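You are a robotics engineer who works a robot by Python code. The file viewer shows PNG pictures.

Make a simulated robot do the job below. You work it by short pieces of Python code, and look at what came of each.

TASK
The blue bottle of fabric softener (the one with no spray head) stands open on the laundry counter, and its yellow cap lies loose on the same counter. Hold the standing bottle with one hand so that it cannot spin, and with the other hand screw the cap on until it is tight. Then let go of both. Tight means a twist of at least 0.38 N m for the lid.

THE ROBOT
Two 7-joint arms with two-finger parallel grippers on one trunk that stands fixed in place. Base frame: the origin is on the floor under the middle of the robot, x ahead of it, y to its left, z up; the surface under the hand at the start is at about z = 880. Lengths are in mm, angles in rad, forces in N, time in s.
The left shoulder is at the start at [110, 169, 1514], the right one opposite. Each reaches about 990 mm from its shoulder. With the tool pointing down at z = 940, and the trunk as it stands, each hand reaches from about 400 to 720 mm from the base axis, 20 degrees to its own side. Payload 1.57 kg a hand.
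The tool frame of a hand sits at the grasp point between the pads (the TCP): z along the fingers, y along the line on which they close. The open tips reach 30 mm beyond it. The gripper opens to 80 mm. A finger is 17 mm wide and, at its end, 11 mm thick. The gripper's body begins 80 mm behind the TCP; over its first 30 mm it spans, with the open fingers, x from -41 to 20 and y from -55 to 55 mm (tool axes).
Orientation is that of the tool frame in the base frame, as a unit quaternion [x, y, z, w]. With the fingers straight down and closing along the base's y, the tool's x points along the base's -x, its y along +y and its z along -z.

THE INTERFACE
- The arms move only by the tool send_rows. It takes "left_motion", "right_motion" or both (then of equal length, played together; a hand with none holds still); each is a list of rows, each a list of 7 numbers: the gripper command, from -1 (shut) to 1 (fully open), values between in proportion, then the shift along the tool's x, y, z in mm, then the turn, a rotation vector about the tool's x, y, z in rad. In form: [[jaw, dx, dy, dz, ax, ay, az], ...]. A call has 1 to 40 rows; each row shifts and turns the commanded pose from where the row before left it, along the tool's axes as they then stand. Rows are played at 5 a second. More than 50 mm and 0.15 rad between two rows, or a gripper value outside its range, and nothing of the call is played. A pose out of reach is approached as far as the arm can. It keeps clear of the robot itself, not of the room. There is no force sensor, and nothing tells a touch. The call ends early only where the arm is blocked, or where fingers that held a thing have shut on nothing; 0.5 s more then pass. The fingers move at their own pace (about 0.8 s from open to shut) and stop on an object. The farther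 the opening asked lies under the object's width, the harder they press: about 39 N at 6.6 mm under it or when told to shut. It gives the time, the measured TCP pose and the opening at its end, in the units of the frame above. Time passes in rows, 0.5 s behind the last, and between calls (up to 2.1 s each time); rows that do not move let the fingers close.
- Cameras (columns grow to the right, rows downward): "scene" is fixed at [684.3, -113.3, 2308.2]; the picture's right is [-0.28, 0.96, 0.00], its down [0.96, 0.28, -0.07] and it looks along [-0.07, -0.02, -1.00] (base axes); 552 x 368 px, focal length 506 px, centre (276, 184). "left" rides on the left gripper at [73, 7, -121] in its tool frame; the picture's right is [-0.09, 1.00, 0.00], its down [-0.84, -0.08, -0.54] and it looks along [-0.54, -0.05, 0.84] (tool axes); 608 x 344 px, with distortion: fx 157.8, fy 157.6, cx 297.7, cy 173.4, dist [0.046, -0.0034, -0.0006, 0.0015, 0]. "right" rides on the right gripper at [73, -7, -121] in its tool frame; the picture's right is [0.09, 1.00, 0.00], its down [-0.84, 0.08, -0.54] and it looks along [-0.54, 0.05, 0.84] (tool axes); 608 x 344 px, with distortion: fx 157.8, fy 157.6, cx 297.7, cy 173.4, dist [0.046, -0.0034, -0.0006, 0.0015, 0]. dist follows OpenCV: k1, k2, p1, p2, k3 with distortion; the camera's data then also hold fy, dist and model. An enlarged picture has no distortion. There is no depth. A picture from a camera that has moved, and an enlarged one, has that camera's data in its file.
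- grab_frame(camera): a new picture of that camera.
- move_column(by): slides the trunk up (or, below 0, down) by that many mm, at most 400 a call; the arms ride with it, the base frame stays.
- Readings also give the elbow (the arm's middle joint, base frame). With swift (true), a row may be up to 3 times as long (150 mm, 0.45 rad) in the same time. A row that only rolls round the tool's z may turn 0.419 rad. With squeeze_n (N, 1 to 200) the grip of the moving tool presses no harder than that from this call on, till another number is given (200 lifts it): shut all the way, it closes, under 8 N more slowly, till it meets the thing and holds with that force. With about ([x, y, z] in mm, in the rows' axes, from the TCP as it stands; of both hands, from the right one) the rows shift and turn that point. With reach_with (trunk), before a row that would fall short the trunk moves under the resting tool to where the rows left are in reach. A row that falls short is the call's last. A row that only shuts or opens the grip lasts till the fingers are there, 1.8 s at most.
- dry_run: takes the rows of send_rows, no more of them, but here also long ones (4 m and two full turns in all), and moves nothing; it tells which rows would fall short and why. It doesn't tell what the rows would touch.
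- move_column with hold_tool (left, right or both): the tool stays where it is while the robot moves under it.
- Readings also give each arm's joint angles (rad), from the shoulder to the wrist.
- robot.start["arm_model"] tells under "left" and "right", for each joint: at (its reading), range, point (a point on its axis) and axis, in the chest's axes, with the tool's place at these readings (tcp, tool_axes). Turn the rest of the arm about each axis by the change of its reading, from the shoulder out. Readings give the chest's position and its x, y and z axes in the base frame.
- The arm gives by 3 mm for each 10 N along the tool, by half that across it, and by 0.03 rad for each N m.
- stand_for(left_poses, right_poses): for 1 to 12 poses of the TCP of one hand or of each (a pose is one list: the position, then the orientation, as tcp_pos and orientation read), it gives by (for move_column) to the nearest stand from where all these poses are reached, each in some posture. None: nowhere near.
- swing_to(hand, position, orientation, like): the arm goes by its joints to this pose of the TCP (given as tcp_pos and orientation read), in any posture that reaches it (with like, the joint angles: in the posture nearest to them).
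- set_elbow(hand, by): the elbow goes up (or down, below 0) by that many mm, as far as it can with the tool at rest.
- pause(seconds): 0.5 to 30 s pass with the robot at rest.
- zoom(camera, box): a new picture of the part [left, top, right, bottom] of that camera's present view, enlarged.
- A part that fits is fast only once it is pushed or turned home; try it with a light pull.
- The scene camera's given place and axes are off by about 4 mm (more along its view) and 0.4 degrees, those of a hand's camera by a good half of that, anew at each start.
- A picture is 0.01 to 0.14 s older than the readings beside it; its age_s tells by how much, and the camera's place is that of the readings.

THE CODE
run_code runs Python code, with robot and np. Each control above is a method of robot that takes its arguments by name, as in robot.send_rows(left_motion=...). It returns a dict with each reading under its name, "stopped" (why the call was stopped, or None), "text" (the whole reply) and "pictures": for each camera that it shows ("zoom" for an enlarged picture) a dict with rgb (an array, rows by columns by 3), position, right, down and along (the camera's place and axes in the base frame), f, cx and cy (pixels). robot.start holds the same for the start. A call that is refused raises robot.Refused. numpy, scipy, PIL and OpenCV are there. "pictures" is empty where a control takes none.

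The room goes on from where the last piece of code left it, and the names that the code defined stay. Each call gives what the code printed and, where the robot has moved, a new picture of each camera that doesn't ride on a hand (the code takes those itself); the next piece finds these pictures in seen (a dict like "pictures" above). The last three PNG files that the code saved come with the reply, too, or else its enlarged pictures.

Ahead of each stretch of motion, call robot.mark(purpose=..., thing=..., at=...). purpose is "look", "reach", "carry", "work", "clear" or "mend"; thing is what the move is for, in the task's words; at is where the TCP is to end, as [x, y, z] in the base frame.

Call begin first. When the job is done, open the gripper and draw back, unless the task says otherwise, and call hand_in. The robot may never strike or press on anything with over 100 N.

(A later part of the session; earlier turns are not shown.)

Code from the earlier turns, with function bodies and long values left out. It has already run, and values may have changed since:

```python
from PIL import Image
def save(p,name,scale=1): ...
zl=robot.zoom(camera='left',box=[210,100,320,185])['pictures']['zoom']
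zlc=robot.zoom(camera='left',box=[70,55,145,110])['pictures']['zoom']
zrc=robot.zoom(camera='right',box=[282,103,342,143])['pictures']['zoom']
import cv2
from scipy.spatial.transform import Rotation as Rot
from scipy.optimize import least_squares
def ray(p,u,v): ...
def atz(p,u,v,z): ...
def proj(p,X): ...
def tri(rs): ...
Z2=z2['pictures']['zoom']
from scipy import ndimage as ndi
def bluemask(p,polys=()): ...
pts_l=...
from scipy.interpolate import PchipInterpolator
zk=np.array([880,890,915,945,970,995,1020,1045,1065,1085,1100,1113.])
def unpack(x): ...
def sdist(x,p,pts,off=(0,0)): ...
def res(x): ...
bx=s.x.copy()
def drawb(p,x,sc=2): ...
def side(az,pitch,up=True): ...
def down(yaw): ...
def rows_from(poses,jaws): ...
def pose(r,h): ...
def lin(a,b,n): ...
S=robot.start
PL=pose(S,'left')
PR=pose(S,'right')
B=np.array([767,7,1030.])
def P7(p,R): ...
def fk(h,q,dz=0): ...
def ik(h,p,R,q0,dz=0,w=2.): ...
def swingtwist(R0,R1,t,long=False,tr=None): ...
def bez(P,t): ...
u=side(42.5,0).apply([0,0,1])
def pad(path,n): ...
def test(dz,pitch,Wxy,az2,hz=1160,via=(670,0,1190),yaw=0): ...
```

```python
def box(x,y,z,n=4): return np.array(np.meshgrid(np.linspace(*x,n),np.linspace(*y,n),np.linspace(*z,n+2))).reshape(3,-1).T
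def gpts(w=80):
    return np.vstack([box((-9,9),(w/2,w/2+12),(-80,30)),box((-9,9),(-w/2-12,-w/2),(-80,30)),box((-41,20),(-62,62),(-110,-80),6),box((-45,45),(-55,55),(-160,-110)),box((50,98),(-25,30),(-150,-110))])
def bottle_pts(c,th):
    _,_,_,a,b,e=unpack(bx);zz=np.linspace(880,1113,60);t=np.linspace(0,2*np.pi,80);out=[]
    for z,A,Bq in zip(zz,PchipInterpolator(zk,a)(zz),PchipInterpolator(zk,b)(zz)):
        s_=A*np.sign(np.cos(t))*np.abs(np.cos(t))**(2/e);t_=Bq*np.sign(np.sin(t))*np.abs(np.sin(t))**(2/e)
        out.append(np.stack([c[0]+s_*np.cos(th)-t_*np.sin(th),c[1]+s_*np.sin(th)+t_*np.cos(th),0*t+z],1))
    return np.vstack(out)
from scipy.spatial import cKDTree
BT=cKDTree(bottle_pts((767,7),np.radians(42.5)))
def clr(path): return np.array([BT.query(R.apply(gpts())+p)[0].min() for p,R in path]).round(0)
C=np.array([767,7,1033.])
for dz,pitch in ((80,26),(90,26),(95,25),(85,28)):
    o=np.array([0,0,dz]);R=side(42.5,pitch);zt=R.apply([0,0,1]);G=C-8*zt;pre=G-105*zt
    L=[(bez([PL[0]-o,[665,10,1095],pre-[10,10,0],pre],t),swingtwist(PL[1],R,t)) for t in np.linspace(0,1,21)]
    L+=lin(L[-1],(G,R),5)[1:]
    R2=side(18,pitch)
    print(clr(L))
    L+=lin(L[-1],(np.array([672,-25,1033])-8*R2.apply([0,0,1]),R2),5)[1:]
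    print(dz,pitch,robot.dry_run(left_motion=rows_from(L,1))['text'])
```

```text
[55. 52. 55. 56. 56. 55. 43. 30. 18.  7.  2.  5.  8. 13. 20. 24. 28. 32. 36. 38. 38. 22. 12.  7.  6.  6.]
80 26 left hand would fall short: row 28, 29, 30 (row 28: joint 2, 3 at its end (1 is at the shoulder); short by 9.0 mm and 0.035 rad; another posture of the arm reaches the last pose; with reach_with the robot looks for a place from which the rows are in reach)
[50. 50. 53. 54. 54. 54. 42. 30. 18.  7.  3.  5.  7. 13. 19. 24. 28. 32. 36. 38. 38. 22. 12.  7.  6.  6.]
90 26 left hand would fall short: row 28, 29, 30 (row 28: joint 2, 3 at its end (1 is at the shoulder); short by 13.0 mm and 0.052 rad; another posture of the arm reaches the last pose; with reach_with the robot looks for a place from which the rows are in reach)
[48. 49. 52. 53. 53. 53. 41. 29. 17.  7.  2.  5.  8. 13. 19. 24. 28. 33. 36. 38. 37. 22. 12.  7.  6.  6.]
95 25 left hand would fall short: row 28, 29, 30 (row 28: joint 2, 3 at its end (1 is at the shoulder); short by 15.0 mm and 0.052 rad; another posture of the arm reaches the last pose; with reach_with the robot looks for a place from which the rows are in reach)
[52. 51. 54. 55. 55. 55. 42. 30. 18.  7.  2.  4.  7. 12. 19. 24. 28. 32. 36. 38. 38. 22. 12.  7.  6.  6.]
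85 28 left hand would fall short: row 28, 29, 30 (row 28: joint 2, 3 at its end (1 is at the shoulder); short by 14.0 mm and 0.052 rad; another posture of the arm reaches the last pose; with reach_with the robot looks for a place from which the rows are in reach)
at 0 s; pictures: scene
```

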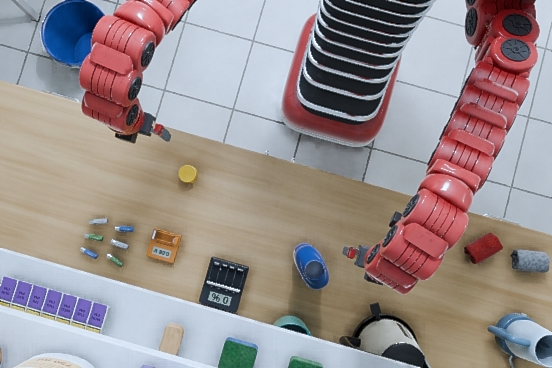

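```python
def short(d): return d['text'].replace('; with reach_with the robot looks for a place from which the rows are in reach','').replace(' (1 is at the shoulder)','')
def ease(t): return 0.5*t+0.5*(3*t*t-2*t**3)
def lpath(dz,pitch,n=22):
    o=np.array([0,0,dz]);R=side(42.5,pitch);zt=R.apply([0,0,1]);G=C-8*zt;pre=G-105*zt
    L=[(bez([PL[0]-o,[625,40,1100],pre-[30,12,0],pre],ease(t)),swingtwist(PL[1],R,ease(t))) for t in np.linspace(0,1,n+1)]
    return L,G,R
for dz,pitch in ((85,26),(95,25)):
    o=np.array([0,0,dz]);L,G,R=lpath(dz,pitch)
    L+=lin(L[-1],(G,R),5)[1:]
    print(clr(L))
    for W,az in (((687,-67),42.5),((687,-67),33),((687,-67),25),((690,-60),18),((678,-40),35),((672,-25),42.5),((672,-25),30)):
        R2=side(az,pitch)
        L2=L+lin(L[-1],(np.array([*W,1033+10])-8*R2.apply([0,0,1]),R2),8)[1:]
        L2+=[(L2[-1][0]-[0,0,10],R2)]
        print(dz,pitch,W,az,short(robot.dry_run(left_motion=rows_from(L2,1))))
```

```text
[52. 54. 58. 65. 70. 73. 75. 71. 59. 46. 33. 23. 20. 22. 24. 27. 30. 32. 35. 37. 38. 38. 38. 22. 12.  7.  6.  6.]
85 26 (687, -67) 42.5 left hand would fall short: row 7, 8, 9 (row 7: joint 3, 6 at its end; short by 10.0 mm and 0.087 rad; another posture of the arm reaches the last pose)
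85 26 (687, -67) 33 left hand would fall short: row 7, 8, 9 (row 7: joint 3, 6 at its end; short by 10.0 mm and 0.087 rad; another posture of the arm reaches the last pose)
85 26 (687, -67) 25 left hand would fall short: row 7, 8, 9 (row 7: joint 3, 6 at its end; short by 10.0 mm and 0.087 rad; another posture of the arm reaches the last pose)
85 26 (690, -60) 18 left hand would fall short: row 7, 8, 9, 35 (row 7: joint 3, 6 at its end; short by 10.0 mm and 0.087 rad; another posture of the arm reaches the last pose)
85 26 (678, -40) 35 left hand would fall short: row 7, 8, 9 (row 7: joint 3, 6 at its end; short by 10.0 mm and 0.087 rad; another posture of the arm reaches the last pose)
85 26 (672, -25) 42.5 left hand would fall short: row 7, 8, 9 (row 7: joint 3, 6 at its end; short by 10.0 mm and 0.087 rad; another posture of the arm reaches the last pose)
85 26 (672, -25) 30 left hand would fall short: row 7, 8, 9 (row 7: joint 3, 6 at its end; short by 10.0 mm and 0.087 rad; another posture of the arm reaches the last pose)
[48. 52. 57. 63. 67. 71. 74. 70. 58. 45. 32. 23. 20. 22. 24. 27. 29. 32. 35. 37. 38. 38. 37. 22. 12.  7.  6.  6.]
95 25 (687, -67) 42.5 left hand would fall short: row 7, 8, 9 (row 7: joint 3, 6 at its end; short by 9.0 mm and 0.087 rad; another posture of the arm reaches the last pose)
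95 25 (687, -67) 33 left hand would fall short: row 7, 8, 9 (row 7: joint 3, 6 at its end; short by 9.0 mm and 0.087 rad; another posture of the arm reaches the last pose)
95 25 (687, -67) 25 left hand would fall short: row 7, 8, 9 (row 7: joint 3, 6 at its end; short by 9.0 mm and 0.087 rad; another posture of the arm reaches the last pose)
95 25 (690, -60) 18 left hand would fall short: row 7, 8, 9 (row 7: joint 3, 6 at its end; short by 9.0 mm and 0.087 rad; another posture of the arm reaches the last pose)
95 25 (678, -40) 35 left hand would fall short: row 7, 8, 9 (row 7: joint 3, 6 at its end; short by 9.0 mm and 0.087 rad; another posture of the arm reaches the last pose)
95 25 (672, -25) 42.5 left hand would fall short: row 7, 8, 9 (row 7: joint 3, 6 at its end; short by 9.0 mm and 0.087 rad; another posture of the arm reaches the last pose)
95 25 (672, -25) 30 left hand would fall short: row 7, 8, 9 (row 7: joint 3, 6 at its end; short by 9.0 mm and 0.087 rad; another posture of the arm reaches the last pose)
at 0 s; pictures: scene
```

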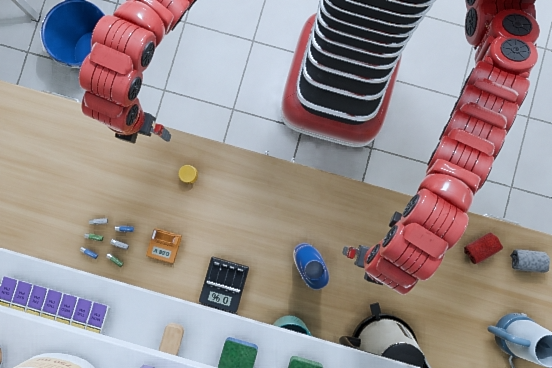

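```python
def lpath(dz,pitch,c1,ps,pr,n=24):
    o=np.array([0,0,dz]);R=side(42.5,pitch);zt=R.apply([0,0,1]);G=C-8*zt;pre=G-105*zt
    L=[(bez([PL[0]-o,c1,pre-[15,12,0],pre],ease(t)),swingtwist(PL[1],R,ease(t)**ps,tr=ease(t)**pr)) for t in np.linspace(0,1,n+1)]
    return L,G,R
dz,pitch=88,26
for c1 in ([655,0,1100],[650,-20,1100],[640,10,1060],[655,-30,1130]):
  for ps,pr in ((1,1),(1.3,1.3),(0.9,1.4)):
    L,G,R=lpath(dz,pitch,c1,ps,pr)
    c=clr(L).min()
    L+=lin(L[-1],(G,R),5)[1:]
    R2=side(27,pitch)
    L+=lin(L[-1],(np.array([686,-60,1033+10])-8*R2.apply([0,0,1]),R2),8)[1:]
    L+=[(L[-1][0]-[0,0,10],R2)]
    rows=rows_from(L,1)
    print(c1,ps,pr,c,np.linalg.norm(np.array(rows)[:,4:],axis=1).max().round(3),short(robot.dry_run(left_motion=rows)))
```

```text
[655, 0, 1100] 1 1 9.0 0.138 left hand would fall short: row 36, 37 (row 36: joint 2, 3 at its end; short by 6.0 mm and 0.017 rad; another posture of the arm reaches the last pose)
[655, 0, 1100] 1.3 1.3 9.0 0.152 left hand would fall short: row 36, 37, 38 (row 36: joint 2, 3 at its end; short by 6.0 mm and 0.017 rad; another posture of the arm reaches the last pose)
[655, 0, 1100] 0.9 1.4 12.0 0.151 left hand would fall short: row 36, 37, 38 (row 36: joint 2, 3 at its end; short by 5.0 mm and 0.017 rad; another posture of the arm reaches the last pose)
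[650, -20, 1100] 1 1 12.0 0.138 left hand would fall short: row 36, 37 (row 36: joint 2, 3 at its end; short by 5.0 mm and 0.017 rad; another posture of the arm reaches the last pose)
[650, -20, 1100] 1.3 1.3 12.0 0.152 left hand would fall short: row 36, 37, 38 (row 36: joint 2, 3 at its end; short by 6.0 mm and 0.017 rad; another posture of the arm reaches the last pose)
[650, -20, 1100] 0.9 1.4 16.0 0.151 left hand would fall short: row 36, 37, 38 (row 36: joint 2, 3 at its end; short by 5.0 mm and 0.017 rad; another posture of the arm reaches the last pose)
[640, 10, 1060] 1 1 7.0 0.138 left hand would fall short: row 36, 37 (row 36: joint 2, 3 at its end; short by 5.0 mm and 0.017 rad; another posture of the arm reaches the last pose)
[640, 10, 1060] 1.3 1.3 5.0 0.152 left hand would fall short: row 36, 37, 38 (row 36: joint 2, 3 at its end; short by 5.0 mm and 0.017 rad; another posture of the arm reaches the last pose)
[640, 10, 1060] 0.9 1.4 10.0 0.151 left hand would fall short: row 36, 37, 38 (row 36: joint 2, 3 at its end; short by 5.0 mm and 0.017 rad; another posture of the arm reaches the last pose)
[655, -30, 1130] 1 1 15.0 0.138 left hand would fall short: row 36, 37 (row 36: joint 2, 3 at its end; short by 6.0 mm and 0.017 rad; another posture of the arm reaches the last pose)
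[655, -30, 1130] 1.3 1.3 15.0 0.152 left hand would fall short: row 36, 37, 38 (row 36: joint 2, 3 at its end; short by 6.0 mm and 0.017 rad; another posture of the arm reaches the last pose)
[655, -30, 1130] 0.9 1.4 19.0 0.151 left hand would fall short: row 36, 37, 38 (row 36: joint 2, 3 at its end; short by 6.0 mm and 0.017 rad; another posture of the arm reaches the last pose)
at 0 s; pictures: scene
```

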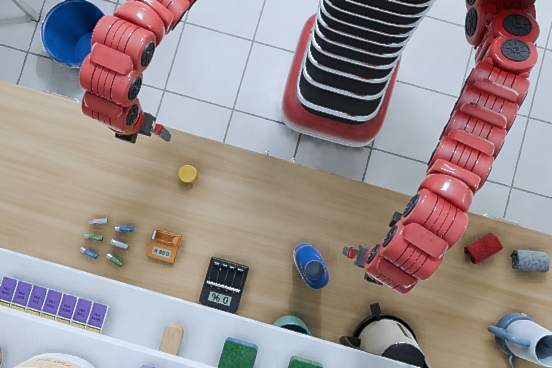

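```python
dz,pitch=88,26
c1=[645,-45,1135]
L,G,R=lpath(dz,pitch,c1,0.9,1.3,25);print(clr(L))
print(short(robot.dry_run(left_motion=rows_from(L+lin(L[-1],(G,R),5)[1:],1))))
def yawpath(ctrl,y0,y1,n): return [(bez(ctrl,t),down(y0+(y1-y0)*t)) for t in np.linspace(0,1,n+1)]
for W,az in (((690,-72),33),((692,-80),28),((687,-67),42.5)):
    L,G,R=lpath(dz,pitch,c1,0.9,1.3,14)
    L+=lin(L[-1],(G,R),3)[1:]
    R2=side(az,pitch)
    L+=lin(L[-1],(np.array([*W,1033+10])-8*R2.apply([0,0,1]),R2),4)[1:]
    L+=[(L[-1][0]-[0,0,10],R2)]
    Rp=pad([(PR[0]-[0,0,dz],PR[1])],21)
    Rp+=yawpath([Rp[-1][0],[622,-381,916]],0,140,4)[1:]
    Rp+=yawpath([Rp[-1][0],[630,-381,1170],[745,-260,1165],[*W,1162]],140,180,8)[1:]
    Rp+=[(np.array([*W,1140]),down(180))]
    Rp+=yawpath([Rp[-1][0],Rp[-1][0]],180,-120,6)[1:]
    L=pad(L,len(Rp)-1)
    print(W,az,len(Rp),short(robot.dry_run(left_motion=rows_from(L,0.7),right_motion=rows_from(Rp,0.5))))
```

```text
[51. 49. 48. 50. 53. 56. 59. 58. 49. 41. 32. 26. 24. 25. 27. 28. 30. 34. 35. 36. 37. 37. 38. 38. 38. 38.]
every row is in reach
(690, -72) 33 41 every row is in reach
(692, -80) 28 41 every row is in reach
(687, -67) 42.5 41 every row is in reach
at 0 s; pictures: scene
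```

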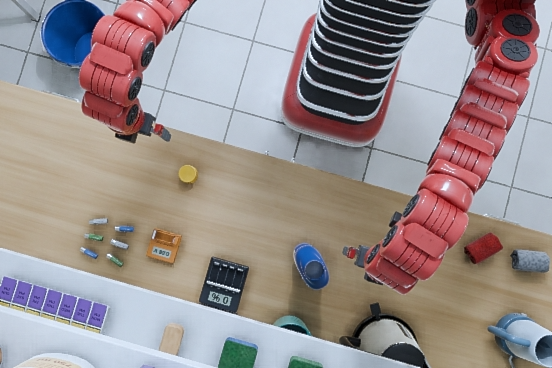

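```python
L,G,R=lpath(dz,pitch,c1,0.9,1.3,25)
robot.mark(purpose='reach',thing='blue bottle of fabric softener',at=[float(v) for v in G])
r=robot.move_column(by=-dz);print(r['text'])
L[0]=pose(r,'left')
rows=rows_from(L,1)
d=robot.dry_run(left_motion=rows);print(short(d))
if 'every row' in d['text']:
    r=robot.send_rows(left_motion=rows);print(r['text']);print(L[-1][0],L[-1][1].as_quat())
    cmdL=L[-1]
    L1=robot.grab_frame(camera='left')['pictures']['left'];save(L1,'l1.png',2)
```

```text
time_s: 1.7
left_tcp_pos: [699.8, 94.1, 1166.1]
left_orientation: [0.0, 1.0, 0.001, 0.0]
left_gripper_width: 80.0
left_joint angles: [0.29, 0.658, -0.267, 0.007, 0.215, -0.646, 0.288]
left_elbow: [506.8, 150.9, 1404.3]
right_tcp_pos: [569.4, -428.2, 1164.9]
right_orientation: [0.0, 1.0, 0.001, -0.001]
right_gripper_width: 79.9
right_joint angles: [1.461, 0.654, -0.578, 0.094, 0.41, -0.691, -0.129]
right_elbow: [374.7, -403.2, 1384.7]
trunk travel left (down, up): [-740.0, 150.0]
chest position: [4.6, -2.4, 1339.0]
chest axes: [[1.0, 0.0, -0.003], [0.0, 1.0, 0.0009], [0.003, -0.0009, 1.0]]
every row is in reach
time_s: 8.1
left_tcp_pos: [689.8, -59.8, 1081.8]
left_orientation: [0.79, 0.308, 0.493, -0.191]
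left_gripper_width: 80.0
left_joint angles: [-0.066, 0.576, -0.525, -0.094, -0.927, -0.548, -1.194]
left_elbow: [401.3, -76.9, 1269.1]
right_tcp_pos: [570.1, -428.4, 1164.8]
right_orientation: [0.0, 1.0, 0.001, -0.001]
right_gripper_width: 79.9
right_joint angles: [1.463, 0.654, -0.579, 0.093, 0.41, -0.688, -0.127]
right_elbow: [374.7, -403.2, 1384.7]
left joints allow a turn about the tool's z of: [1.92, -4.887]
trunk travel left (down, up): [-740.0, 150.0]
chest position: [3.1, -2.5, 1340.3]
chest axes: [[1.0, 0.0, -0.0029], [0.0, 1.0, 0.0016], [0.0029, -0.0016, 1.0]]
[ 692.119  -61.615 1082.536] [ 0.79   0.307  0.494 -0.192]
at 8 s; pictures: scene, l1.png
```

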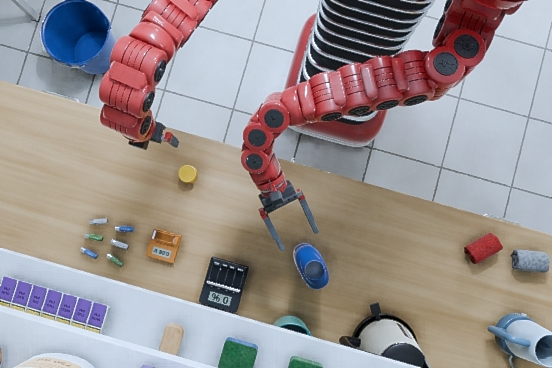

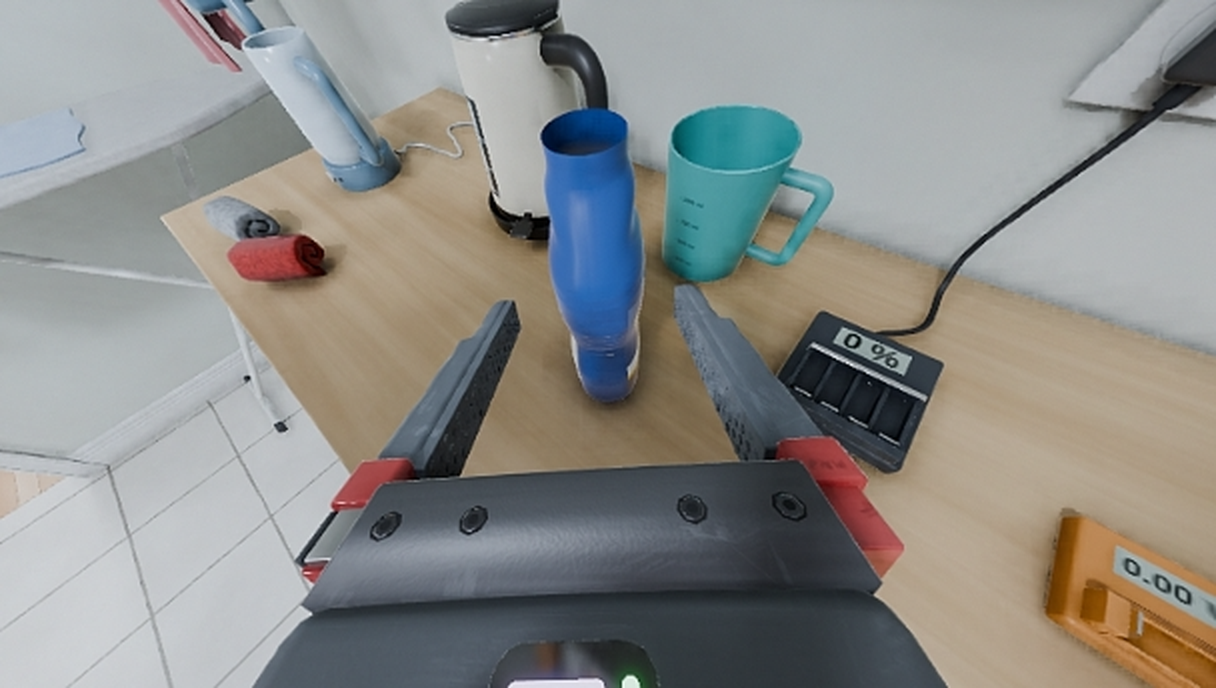

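```python
zl2=robot.zoom(camera='left',box=[200,45,400,210])['pictures']['zoom']
zl3=robot.zoom(camera='left',box=[250,42,340,92])['pictures']['zoom']
Image.fromarray(drawb(zl2,bx)).save('a.png');save(zl3,'b.png',2)
R1=robot.grab_frame(camera='right')['pictures']['right'];save(R1,'c.png',2)
```

```text
at 8 s; pictures: a.png, b.png, c.png
```

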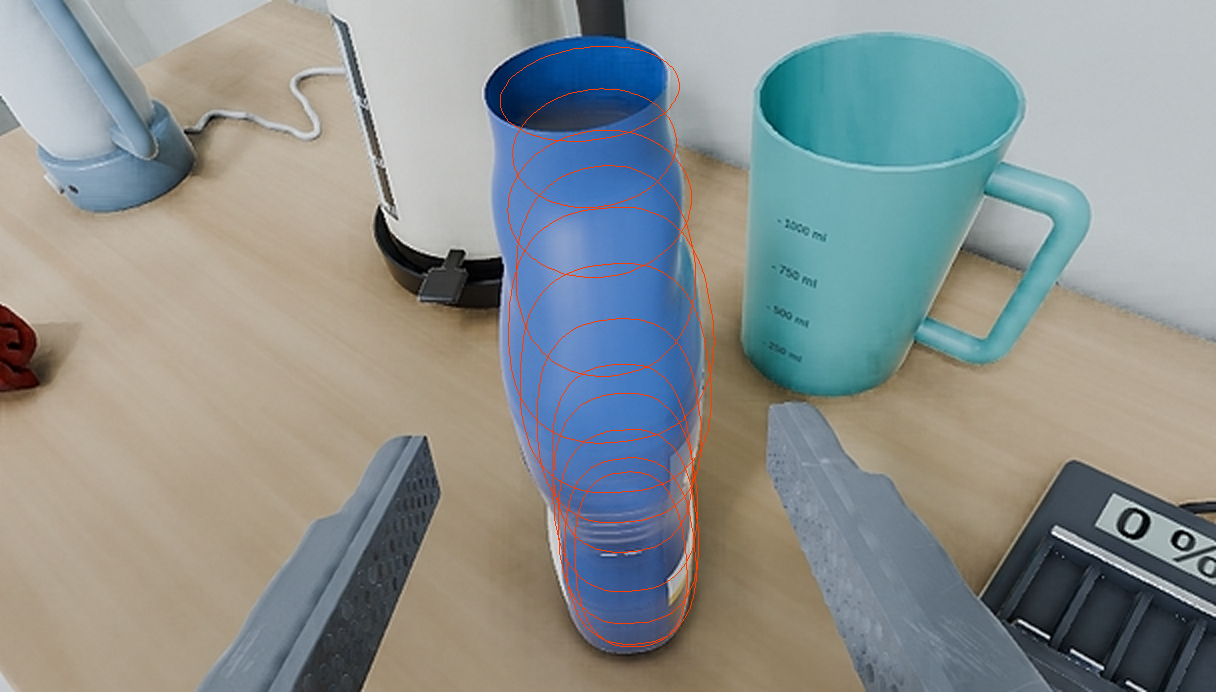

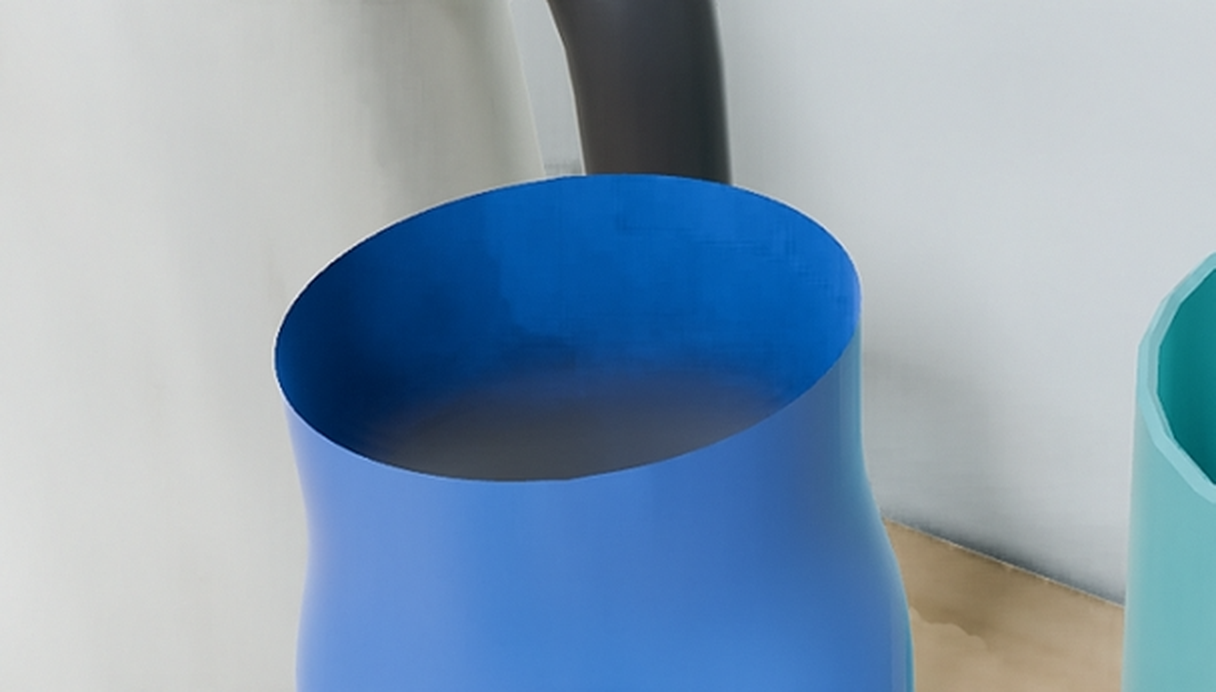

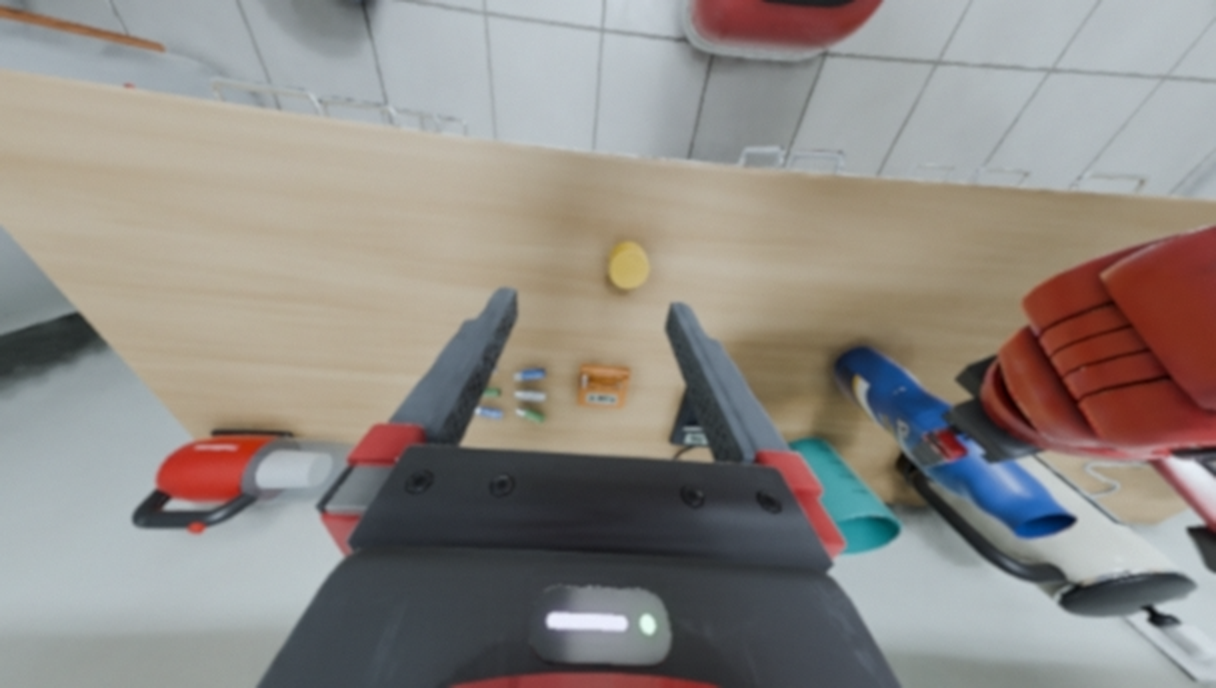

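```python
rim3=np.array([(274,358),(290,310),(340,255),(420,208),(520,181),(620,174),(730,185),(810,218),(852,260),(861,300),(845,352),(790,402),(700,449),(600,475),(520,482),(420,474),(340,447),(290,404)])/2
def fitcirc(obs,x0,fixr=None,fixz=None):
    def f(x):
        r=fixr or x[3];z=fixz or x[2]
        return np.array([np.linalg.norm(atz(p,u,v,z)[:2]-x[:2])-r for p,pts in obs for u,v in pts])
    s=least_squares(f,x0);return s.x,np.sqrt(np.mean(s.fun**2))
for z in (1111,1113,1115,1117): print(z,fitcirc([(zl3,rim3)],[768,5,z,22],fixz=z))
rim1=np.array([(555,452),(585,470),(606,498),(613,535),(605,570),(580,595),(545,605)])/2
print(fitcirc([(zl3,rim3),(zl,rim1)],[768,5,1113,22]))
pts_l2=np.array([(493,140),(492,200),(503,255),(499,330),(505,390),(520,450),(546,505),(550,560),(565,610),(590,645),(630,654),(670,640),(690,605),(696,550),(694,480),(703,420),(705,350),(696,280),(683,225),(680,170),(668,115)])/2
def res2(y):
    x=bx.copy();x[:3]=y[:3]
    return np.concatenate([sdist(x,zl2,pts_l2),sdist(x,zl,pts_l)])-y[3]
s=least_squares(res2,[767,7,0.74,0]);print(s.x,np.degrees(s.x[2]),s.fun.round(1))
pl,Rl=pose(r,'left')
def totool(p,u,v,pl,Rl,z):
    o,d=ray(p,u,v);o=Rl.inv().apply(o-pl);d=Rl.inv().apply(d);return o+d*(z-o[2])/d[2]
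for uv in ((427,436),(770,406),(441,492),(767,465)): print(totool(zl2,uv[0]/2,uv[1]/2,pl,Rl,30))
print(Rl.inv().apply(np.array([*s.x[:2],1033])-pl))
```

```text
1111 (array([ 773.539,   13.872, 1110.999,   23.626]), np.float64(0.16109995899515547))
1113 (array([ 770.461,   10.871, 1112.997,   23.09 ]), np.float64(0.1574468987008786))
1115 (array([ 767.383,    7.869, 1104.604,   22.554]), np.float64(0.15379383840728614))
1117 (array([ 764.305,    4.868, 1116.96 ,   22.019]), np.float64(0.15014077814147114))
(array([ 766.767,    7.123, 1115.465,   22.399]), np.float64(0.24023787427214577))
[766.651   7.295   0.745   0.853] 42.68292817920233 [-0.1  0.3 -1.4 -1.3 -0.8 -0.1 -0.7  1.1  1.3  2.9  3.2  3.3  2.2  1.4  2.   0.1 -0.4 -0.7 -0.3  0.8  0.2  0.8 -1.6 -1.7 -1.9 -0.7 -0.8 -2.1 -1.5 -1.9 -1.2
  0.7  0.4 -0.6  0.5  0.2  1.1 -0.2 -0.1  0.2 -0.5 -1.2 -1.1]
[  5.862 -40.063  30.   ]
[ 5.917 43.041 30.   ]
[ -9.859 -40.099  30.   ]
[-9.832 42.975 30.   ]
[  1.06    2.413 113.059]
at 8 s; pictures: none, as the robot has not moved
```

```python
def smooth(t): return 3*t*t-2*t**3
def steps(n,f=ease): return np.diff(f(np.linspace(0,1,n+1)))
rows=[[1,1.0*s_,0.5*s_,105*s_,0,0,0] for s_ in steps(7)]
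d=robot.dry_run(left_motion=rows);print(short(d))
if 'every row' in d['text']:
    r=robot.send_rows(left_motion=rows);print(r['text'])
    L2=robot.grab_frame(camera='left')['pictures']['left'];save(L2,'l1.png',2)
    zs2=robot.zoom(camera='scene',box=[255,205,365,305])['pictures']['zoom'];save(zs2,'b.png',2)
```

```text
every row is in reach
time_s: 10.7
left_tcp_pos: [759.4, 4.7, 1035.5]
left_orientation: [0.79, 0.308, 0.494, -0.192]
left_gripper_width: 80.0
left_joint angles: [-0.143, 0.538, -0.346, -0.108, -1.124, -0.464, -1.203]
left_elbow: [451.0, -45.1, 1233.9]
right_tcp_pos: [570.1, -428.3, 1164.8]
right_orientation: [0.0, 1.0, 0.001, -0.001]
right_gripper_width: 79.9
right_joint angles: [1.463, 0.654, -0.581, 0.093, 0.41, -0.689, -0.127]
right_elbow: [374.7, -403.2, 1384.7]
left joints allow a turn about the tool's z of: [1.92, -4.712]
trunk travel left (down, up): [-740.0, 150.0]
chest position: [3.3, -2.4, 1340.3]
chest axes: [[1.0, 0.0, -0.003], [0.0, 1.0, 0.0015], [0.003, -0.0015, 1.0]]
at 11 s; pictures: scene, l1.png, b.png
```

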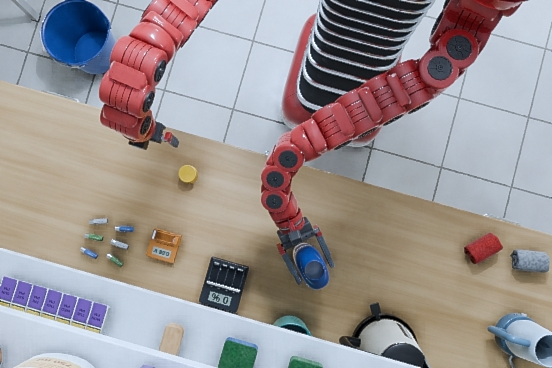

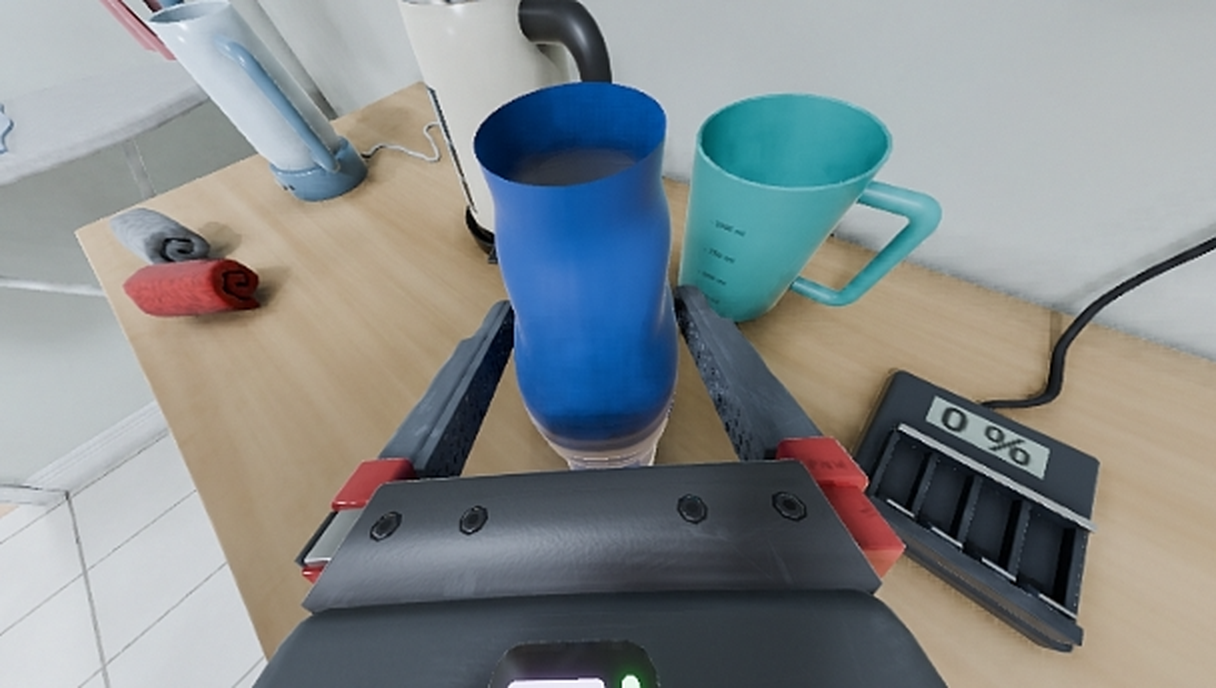

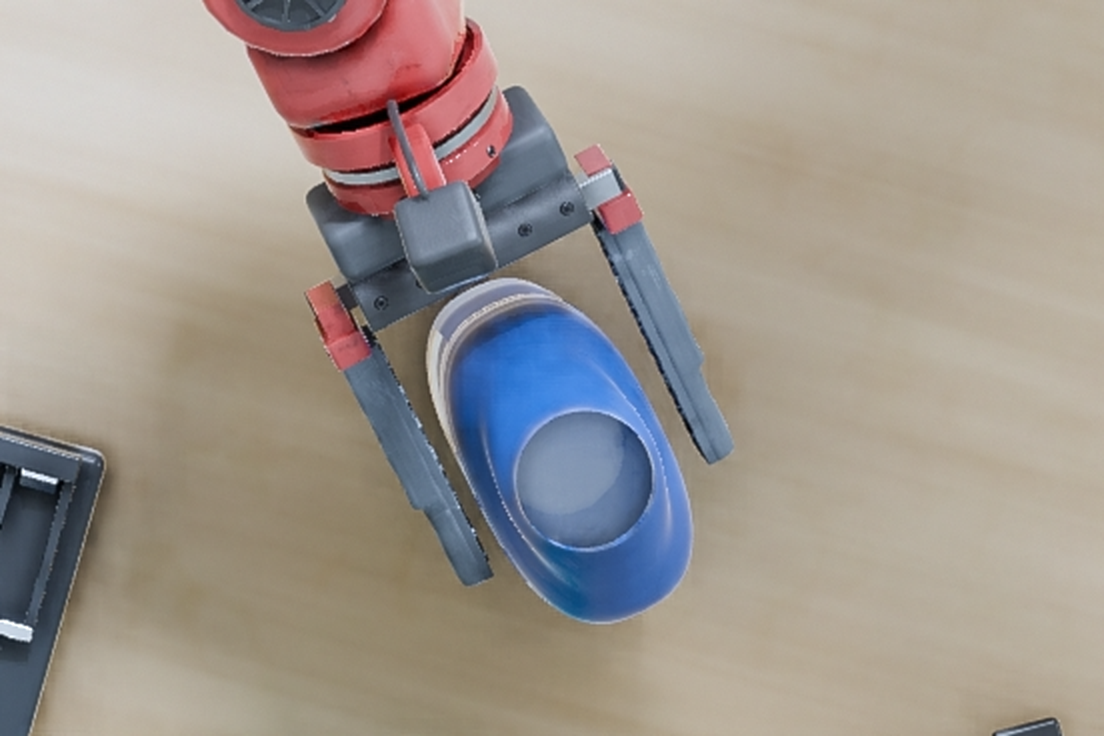

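```python
MB=[215,20,355,100]
def lz(box=MB): return robot.zoom(camera='left',box=box)['pictures']['zoom']
m0=lz()
def brief(r):
    print('t',r['time_s'],'stopped',r['stopped'])
    for h in('left','right'): print(h,r[h+'_tcp_pos'],r[h+'_orientation'],'w',r[h+'_gripper_width'],r[h+'_joint angles'])
    print({k:v for k,v in r.items() if 'allow' in k or 'short' in k},r['chest position'])
r=robot.send_rows(left_motion=[[-1,0,0,0,0,0,0]]);brief(r)
m1=lz();rgrasp=r
save(m0,'a.png',2);save(m1,'b.png',2)
```

```text
t 11.8 stopped None
left [760.7, 3.5, 1038.1] [0.79, 0.307, 0.494, -0.192] w 65.1 [-0.148, 0.536, -0.342, -0.108, -1.126, -0.464, -1.206]
right [570.2, -428.4, 1164.7] [0.0, 1.0, 0.001, -0.001] w 79.9 [1.464, 0.654, -0.581, 0.093, 0.41, -0.689, -0.127]
{"left joints allow a turn about the tool's z of": [1.92, -4.712]} [3.5, -2.5, 1340.3]
at 12 s; pictures: scene, a.png, b.png
```

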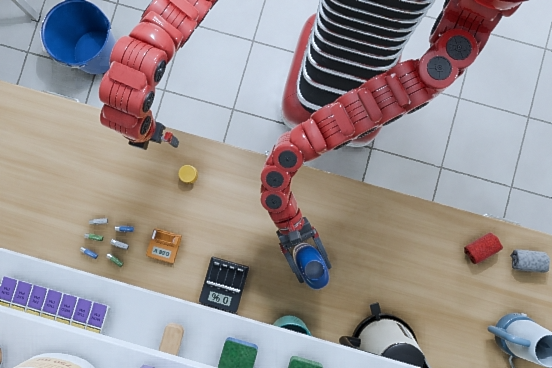

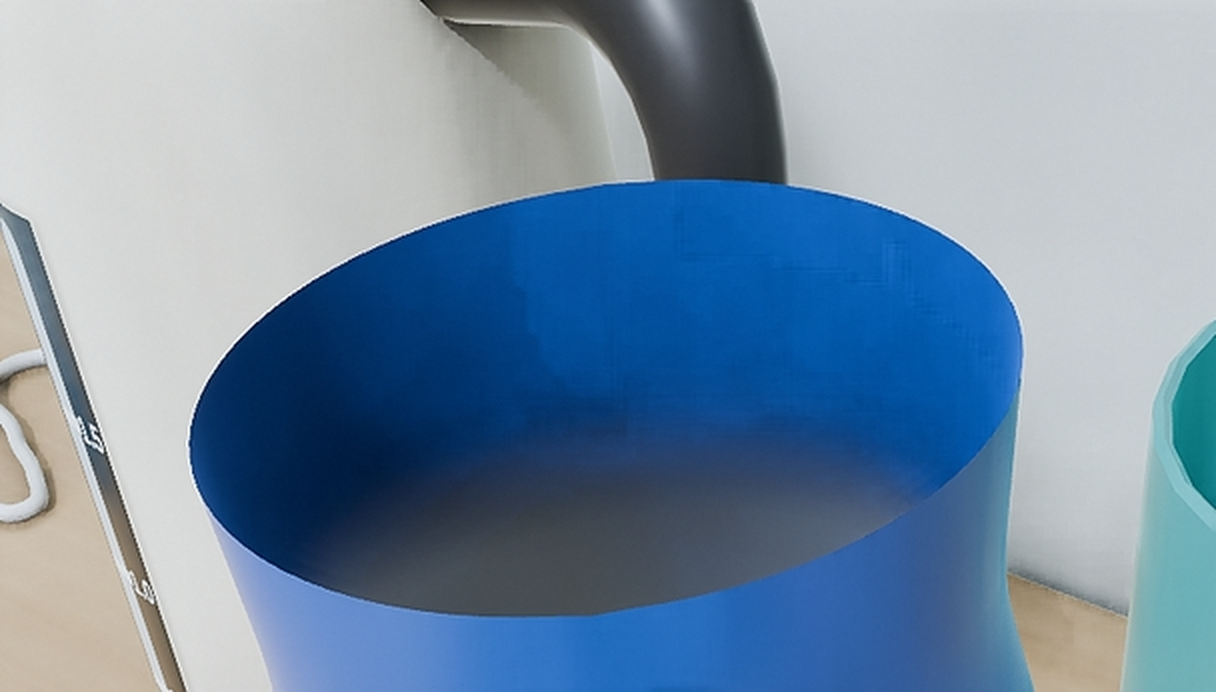

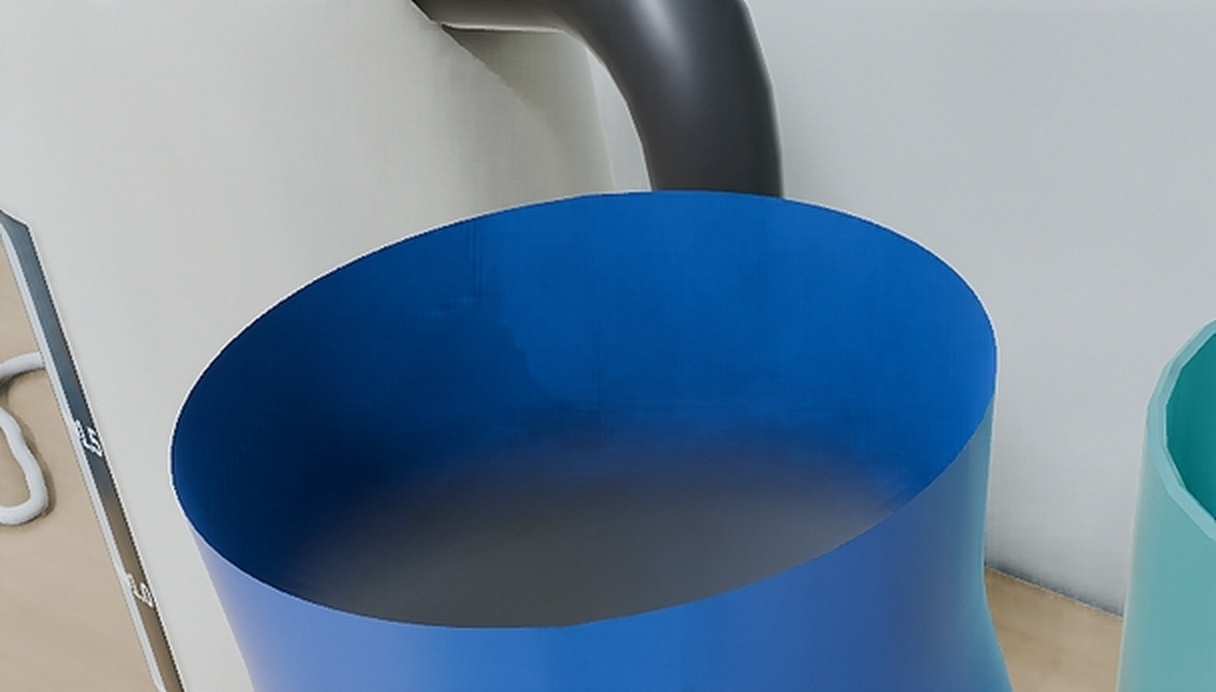

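```python
pg,Rg=pose(r,'left');C0=np.array([766.8,7.1,1033.])
W=np.array([691,-76,1033.]);daz=-11.5
def carry(pg,Rg,Ca,Cb,daz,n=14,h=20):
    out=[]
    for t in np.linspace(0,1,n+1):
        s_=0.25*t+0.75*smooth(t)
        c=bez([Ca,Ca+[0,0,h],Cb+[0,0,h],Cb],s_);Z=Rot.from_euler('z',daz*smooth(s_),degrees=True)
        out.append((c+Z.apply(pg-Ca),Z*Rg))
    return out
path=carry(pg,Rg,C0,W-[0,0,0.5],daz,16,24)
print(np.array([p for p,_ in path]))
rows=rows_from(path,-1)
d=robot.dry_run(left_motion=rows);print(short(d))
if 'every row' in d['text']:
    robot.mark(purpose='carry',thing='blue bottle of fabric softener',at=[float(v) for v in path[-1][0]])
    r=robot.send_rows(left_motion=rows);brief(r)
    m2=lz();save(m2,'b.png',2)
    save(robot.grab_frame(camera='right')['pictures']['right'],'c.png',2)
```

```text
[[ 760.7      3.5   1038.1  ]
 [ 760.569    3.36  1039.789]
 [ 759.814    2.552 1042.374]
 [ 757.846    0.446 1045.469]
 [ 754.177   -3.48  1048.67 ]
 [ 748.567   -9.483 1051.595]
 [ 741.101  -17.474 1053.917]
 [ 732.182  -27.021 1055.386]
 [ 722.47   -37.421 1055.85 ]
 [ 712.762  -47.818 1055.259]
 [ 703.854  -57.36  1053.673]
 [ 696.403  -65.345 1051.254]
 [ 690.808  -71.341 1048.255]
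 [ 687.15   -75.262 1045.007]
 [ 685.188  -77.365 1041.886]
 [ 684.435  -78.172 1039.291]
 [ 684.305  -78.312 1037.6  ]]
every row is in reach
t 15.5 stopped None
left [684.2, -79.0, 1036.6] [0.817, 0.226, 0.51, -0.144] w 65.1 [0.007, 0.597, -0.613, -0.155, -0.908, -0.466, -1.065]
right [570.6, -428.4, 1164.5] [0.0, 1.0, 0.001, -0.001] w 79.9 [1.463, 0.654, -0.579, 0.094, 0.412, -0.689, -0.127]
{"left joints allow a turn about the tool's z of": [2.094, -4.189]} [5.0, -3.1, 1339.0]
at 16 s; pictures: scene, b.png, c.png
```

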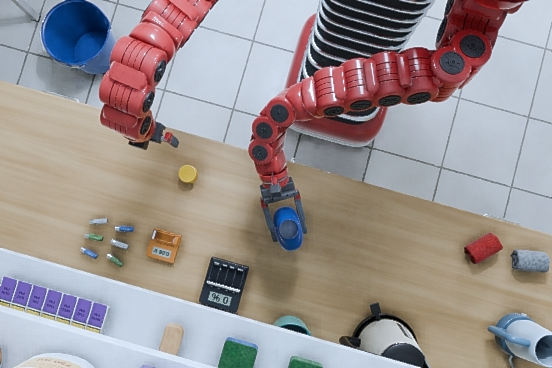

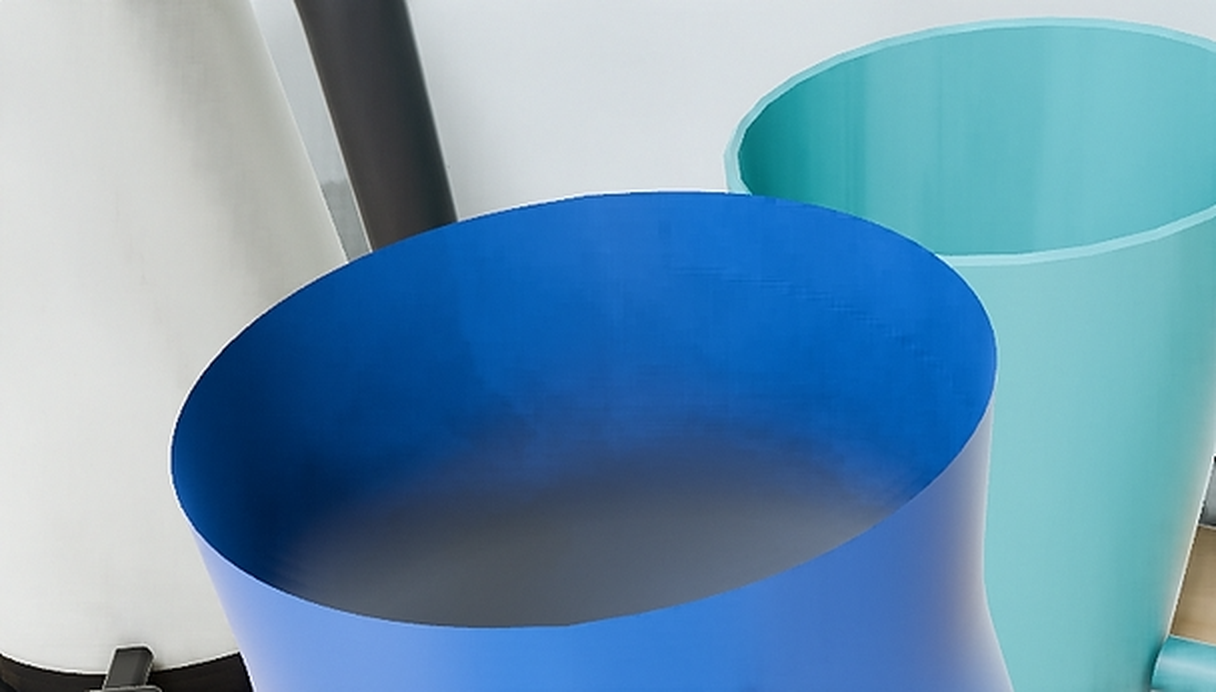

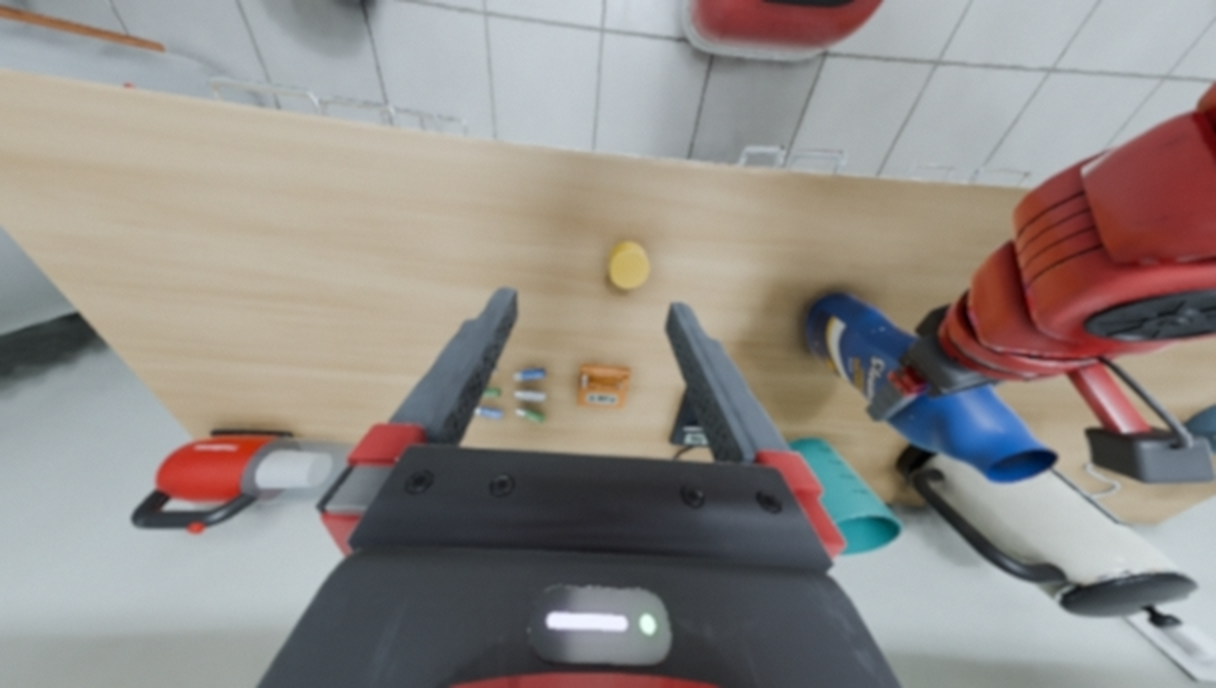

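```python
zrc2=robot.zoom(camera='right',box=[284,112,344,152])['pictures']['zoom']
def ymask(p,thr=None):
    im=cv2.GaussianBlur(p['rgb'].astype(np.float32),(0,0),0.8)
    s_=(im[...,1]-im[...,2])/(im[...,1]+5)
    if thr is None: thr=np.median(s_)+0.11
    m=s_>thr;m=ndi.binary_opening(m,iterations=2)
    lab,n=ndi.label(m);k=1+np.argmax(ndi.sum(m,lab,range(1,n+1)))
    return ndi.binary_fill_holes(lab==k)
def contour(m,n=50):
    c=max(cv2.findContours(m.astype(np.uint8),cv2.RETR_EXTERNAL,cv2.CHAIN_APPROX_NONE)[0],key=len)[:,0].astype(float)
    return c[np.linspace(0,len(c)-1,n,endpoint=False).astype(int)]
def conedist(p,pts,cx,cy,z0,z1,r0,r1):
    zz=np.linspace(z0,z1,40);rr=np.linspace(r0,r1,40);out=[]
    for u,v in pts:
        o,d=ray(p,u,v);P=o[None]+d[None]*((zz-o[2])/d[2])[:,None]
        out.append(np.min(np.hypot(P[:,0]-cx,P[:,1]-cy)-rr))
    return np.array(out)
def drawc(p,circs,sc=2,pts=()):
    im=cv2.resize(p['rgb'],None,fx=sc,fy=sc,interpolation=cv2.INTER_CUBIC);t=np.linspace(0,2*np.pi,90)
    for cx,cy,z,rr in circs:
        P=np.stack([cx+rr*np.cos(t),cy+rr*np.sin(t),0*t+z],1)
        cv2.polylines(im,[np.round((proj(p,P)+0.5)*sc-0.5).astype(np.int32)],True,(255,0,0),1)
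    for u,v in pts: cv2.circle(im,(int(u*sc),int(v*sc)),2,(0,0,255),-1)
    return im
obs=[(p,contour(ymask(p))) for p in (zrc,zrc2,zlc,Z2)]
def f(x):
    offs=[(0,0),(0,0),x[6:8],x[8:10]]
    return np.concatenate([conedist(p,pts,x[0]+o[0],x[1]+o[1],*x[2:6]) for (p,pts),o in zip(obs,offs)]+[x[6:10]*0.5,[(x[2]-880)*0.5]])
s=least_squares(f,[622,-381,880,912,25,24,0,0,0,0],loss='soft_l1',f_scale=0.5);x=s.x;print(x,np.sqrt(np.mean(s.fun**2)))
ims=[drawc(p,[(x[0],x[1],x[2],x[4]),(x[0],x[1],x[3],x[5])],1,pts)[:346,:552] for p,pts in obs]
Image.fromarray(np.vstack([np.hstack(ims[:2]),np.hstack(ims[2:])])).save('a.png')
zrb=robot.zoom(camera='right',box=[390,135,560,250])['pictures']['zoom'];save(zrb,'b.png',2)
```

```text
[ 630.33  -381.667  882.616  926.879   28.646   10.002   -3.172    4.642   -0.12    -6.916] 7.303367428232254
at 16 s; pictures: a.png, b.png
```

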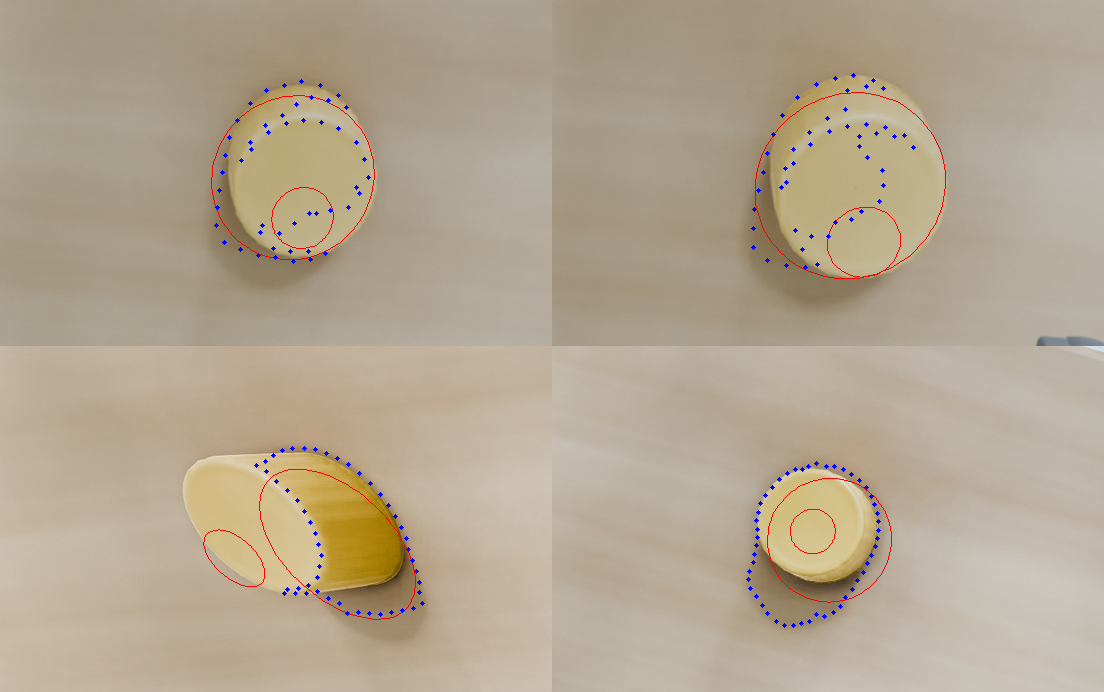

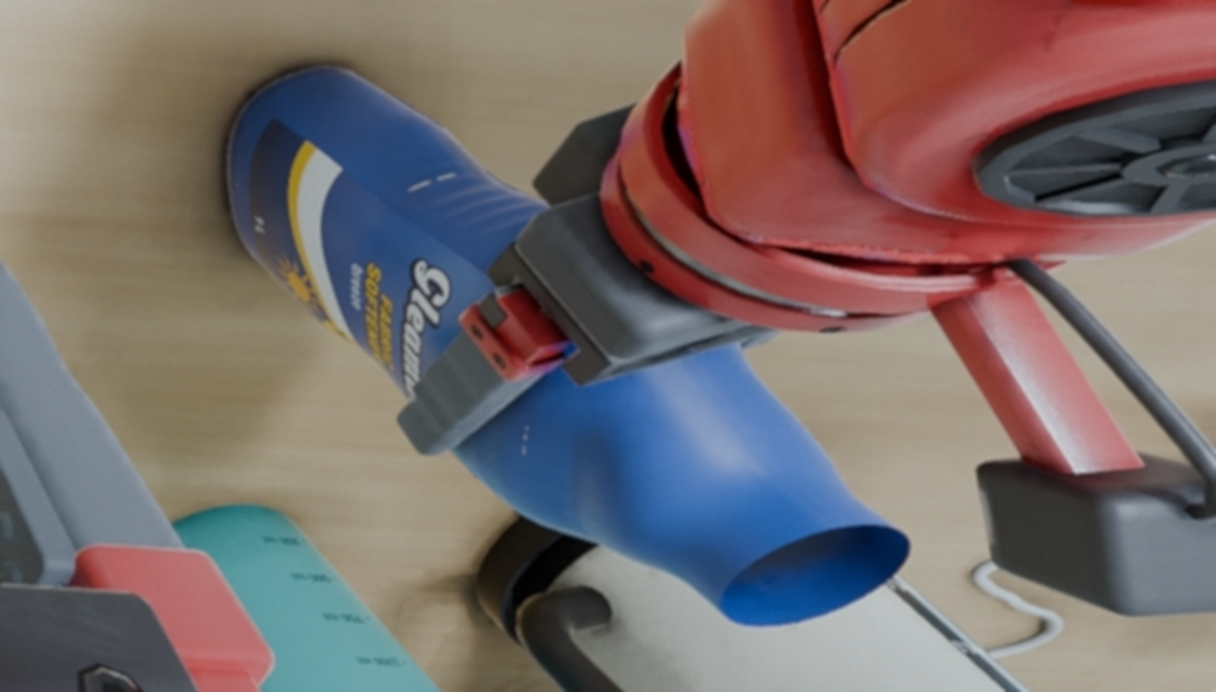

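```python
def ymask(p,thr=None):
    im=cv2.GaussianBlur(p['rgb'].astype(np.float32),(0,0),0.8)
    s_=im[...,1]-0.5*im[...,0]-0.5*im[...,2]
    if thr is None: thr=np.median(s_)+8
    m=s_>thr;m=ndi.binary_opening(m,iterations=2);m=ndi.binary_closing(m,iterations=4)
    lab,n=ndi.label(m);k=1+np.argmax(ndi.sum(m,lab,range(1,n+1)))
    return ndi.binary_fill_holes(lab==k)
obs=[(p,contour(ymask(p))) for p in (zrc,zrc2,zlc,Z2)]
s=least_squares(f,[622,-381,880,912,25,24,0,0,0,0],loss='soft_l1',f_scale=0.5);x=s.x;print(x,np.sqrt(np.mean(s.fun**2)))
ims=[drawc(p,[(x[0],x[1],x[2],x[4]),(x[0],x[1],x[3],x[5])],1,pts)[:346,:552] for p,pts in obs]
Image.fromarray(np.vstack([np.hstack(ims[:2]),np.hstack(ims[2:])])).save('a.png')
capx=x.copy()
```

```text
[ 625.024 -381.972  873.379  909.663   24.019   23.506   -3.762   -1.367    1.377   -5.292] 2.762083600079642
at 16 s; pictures: a.png
```

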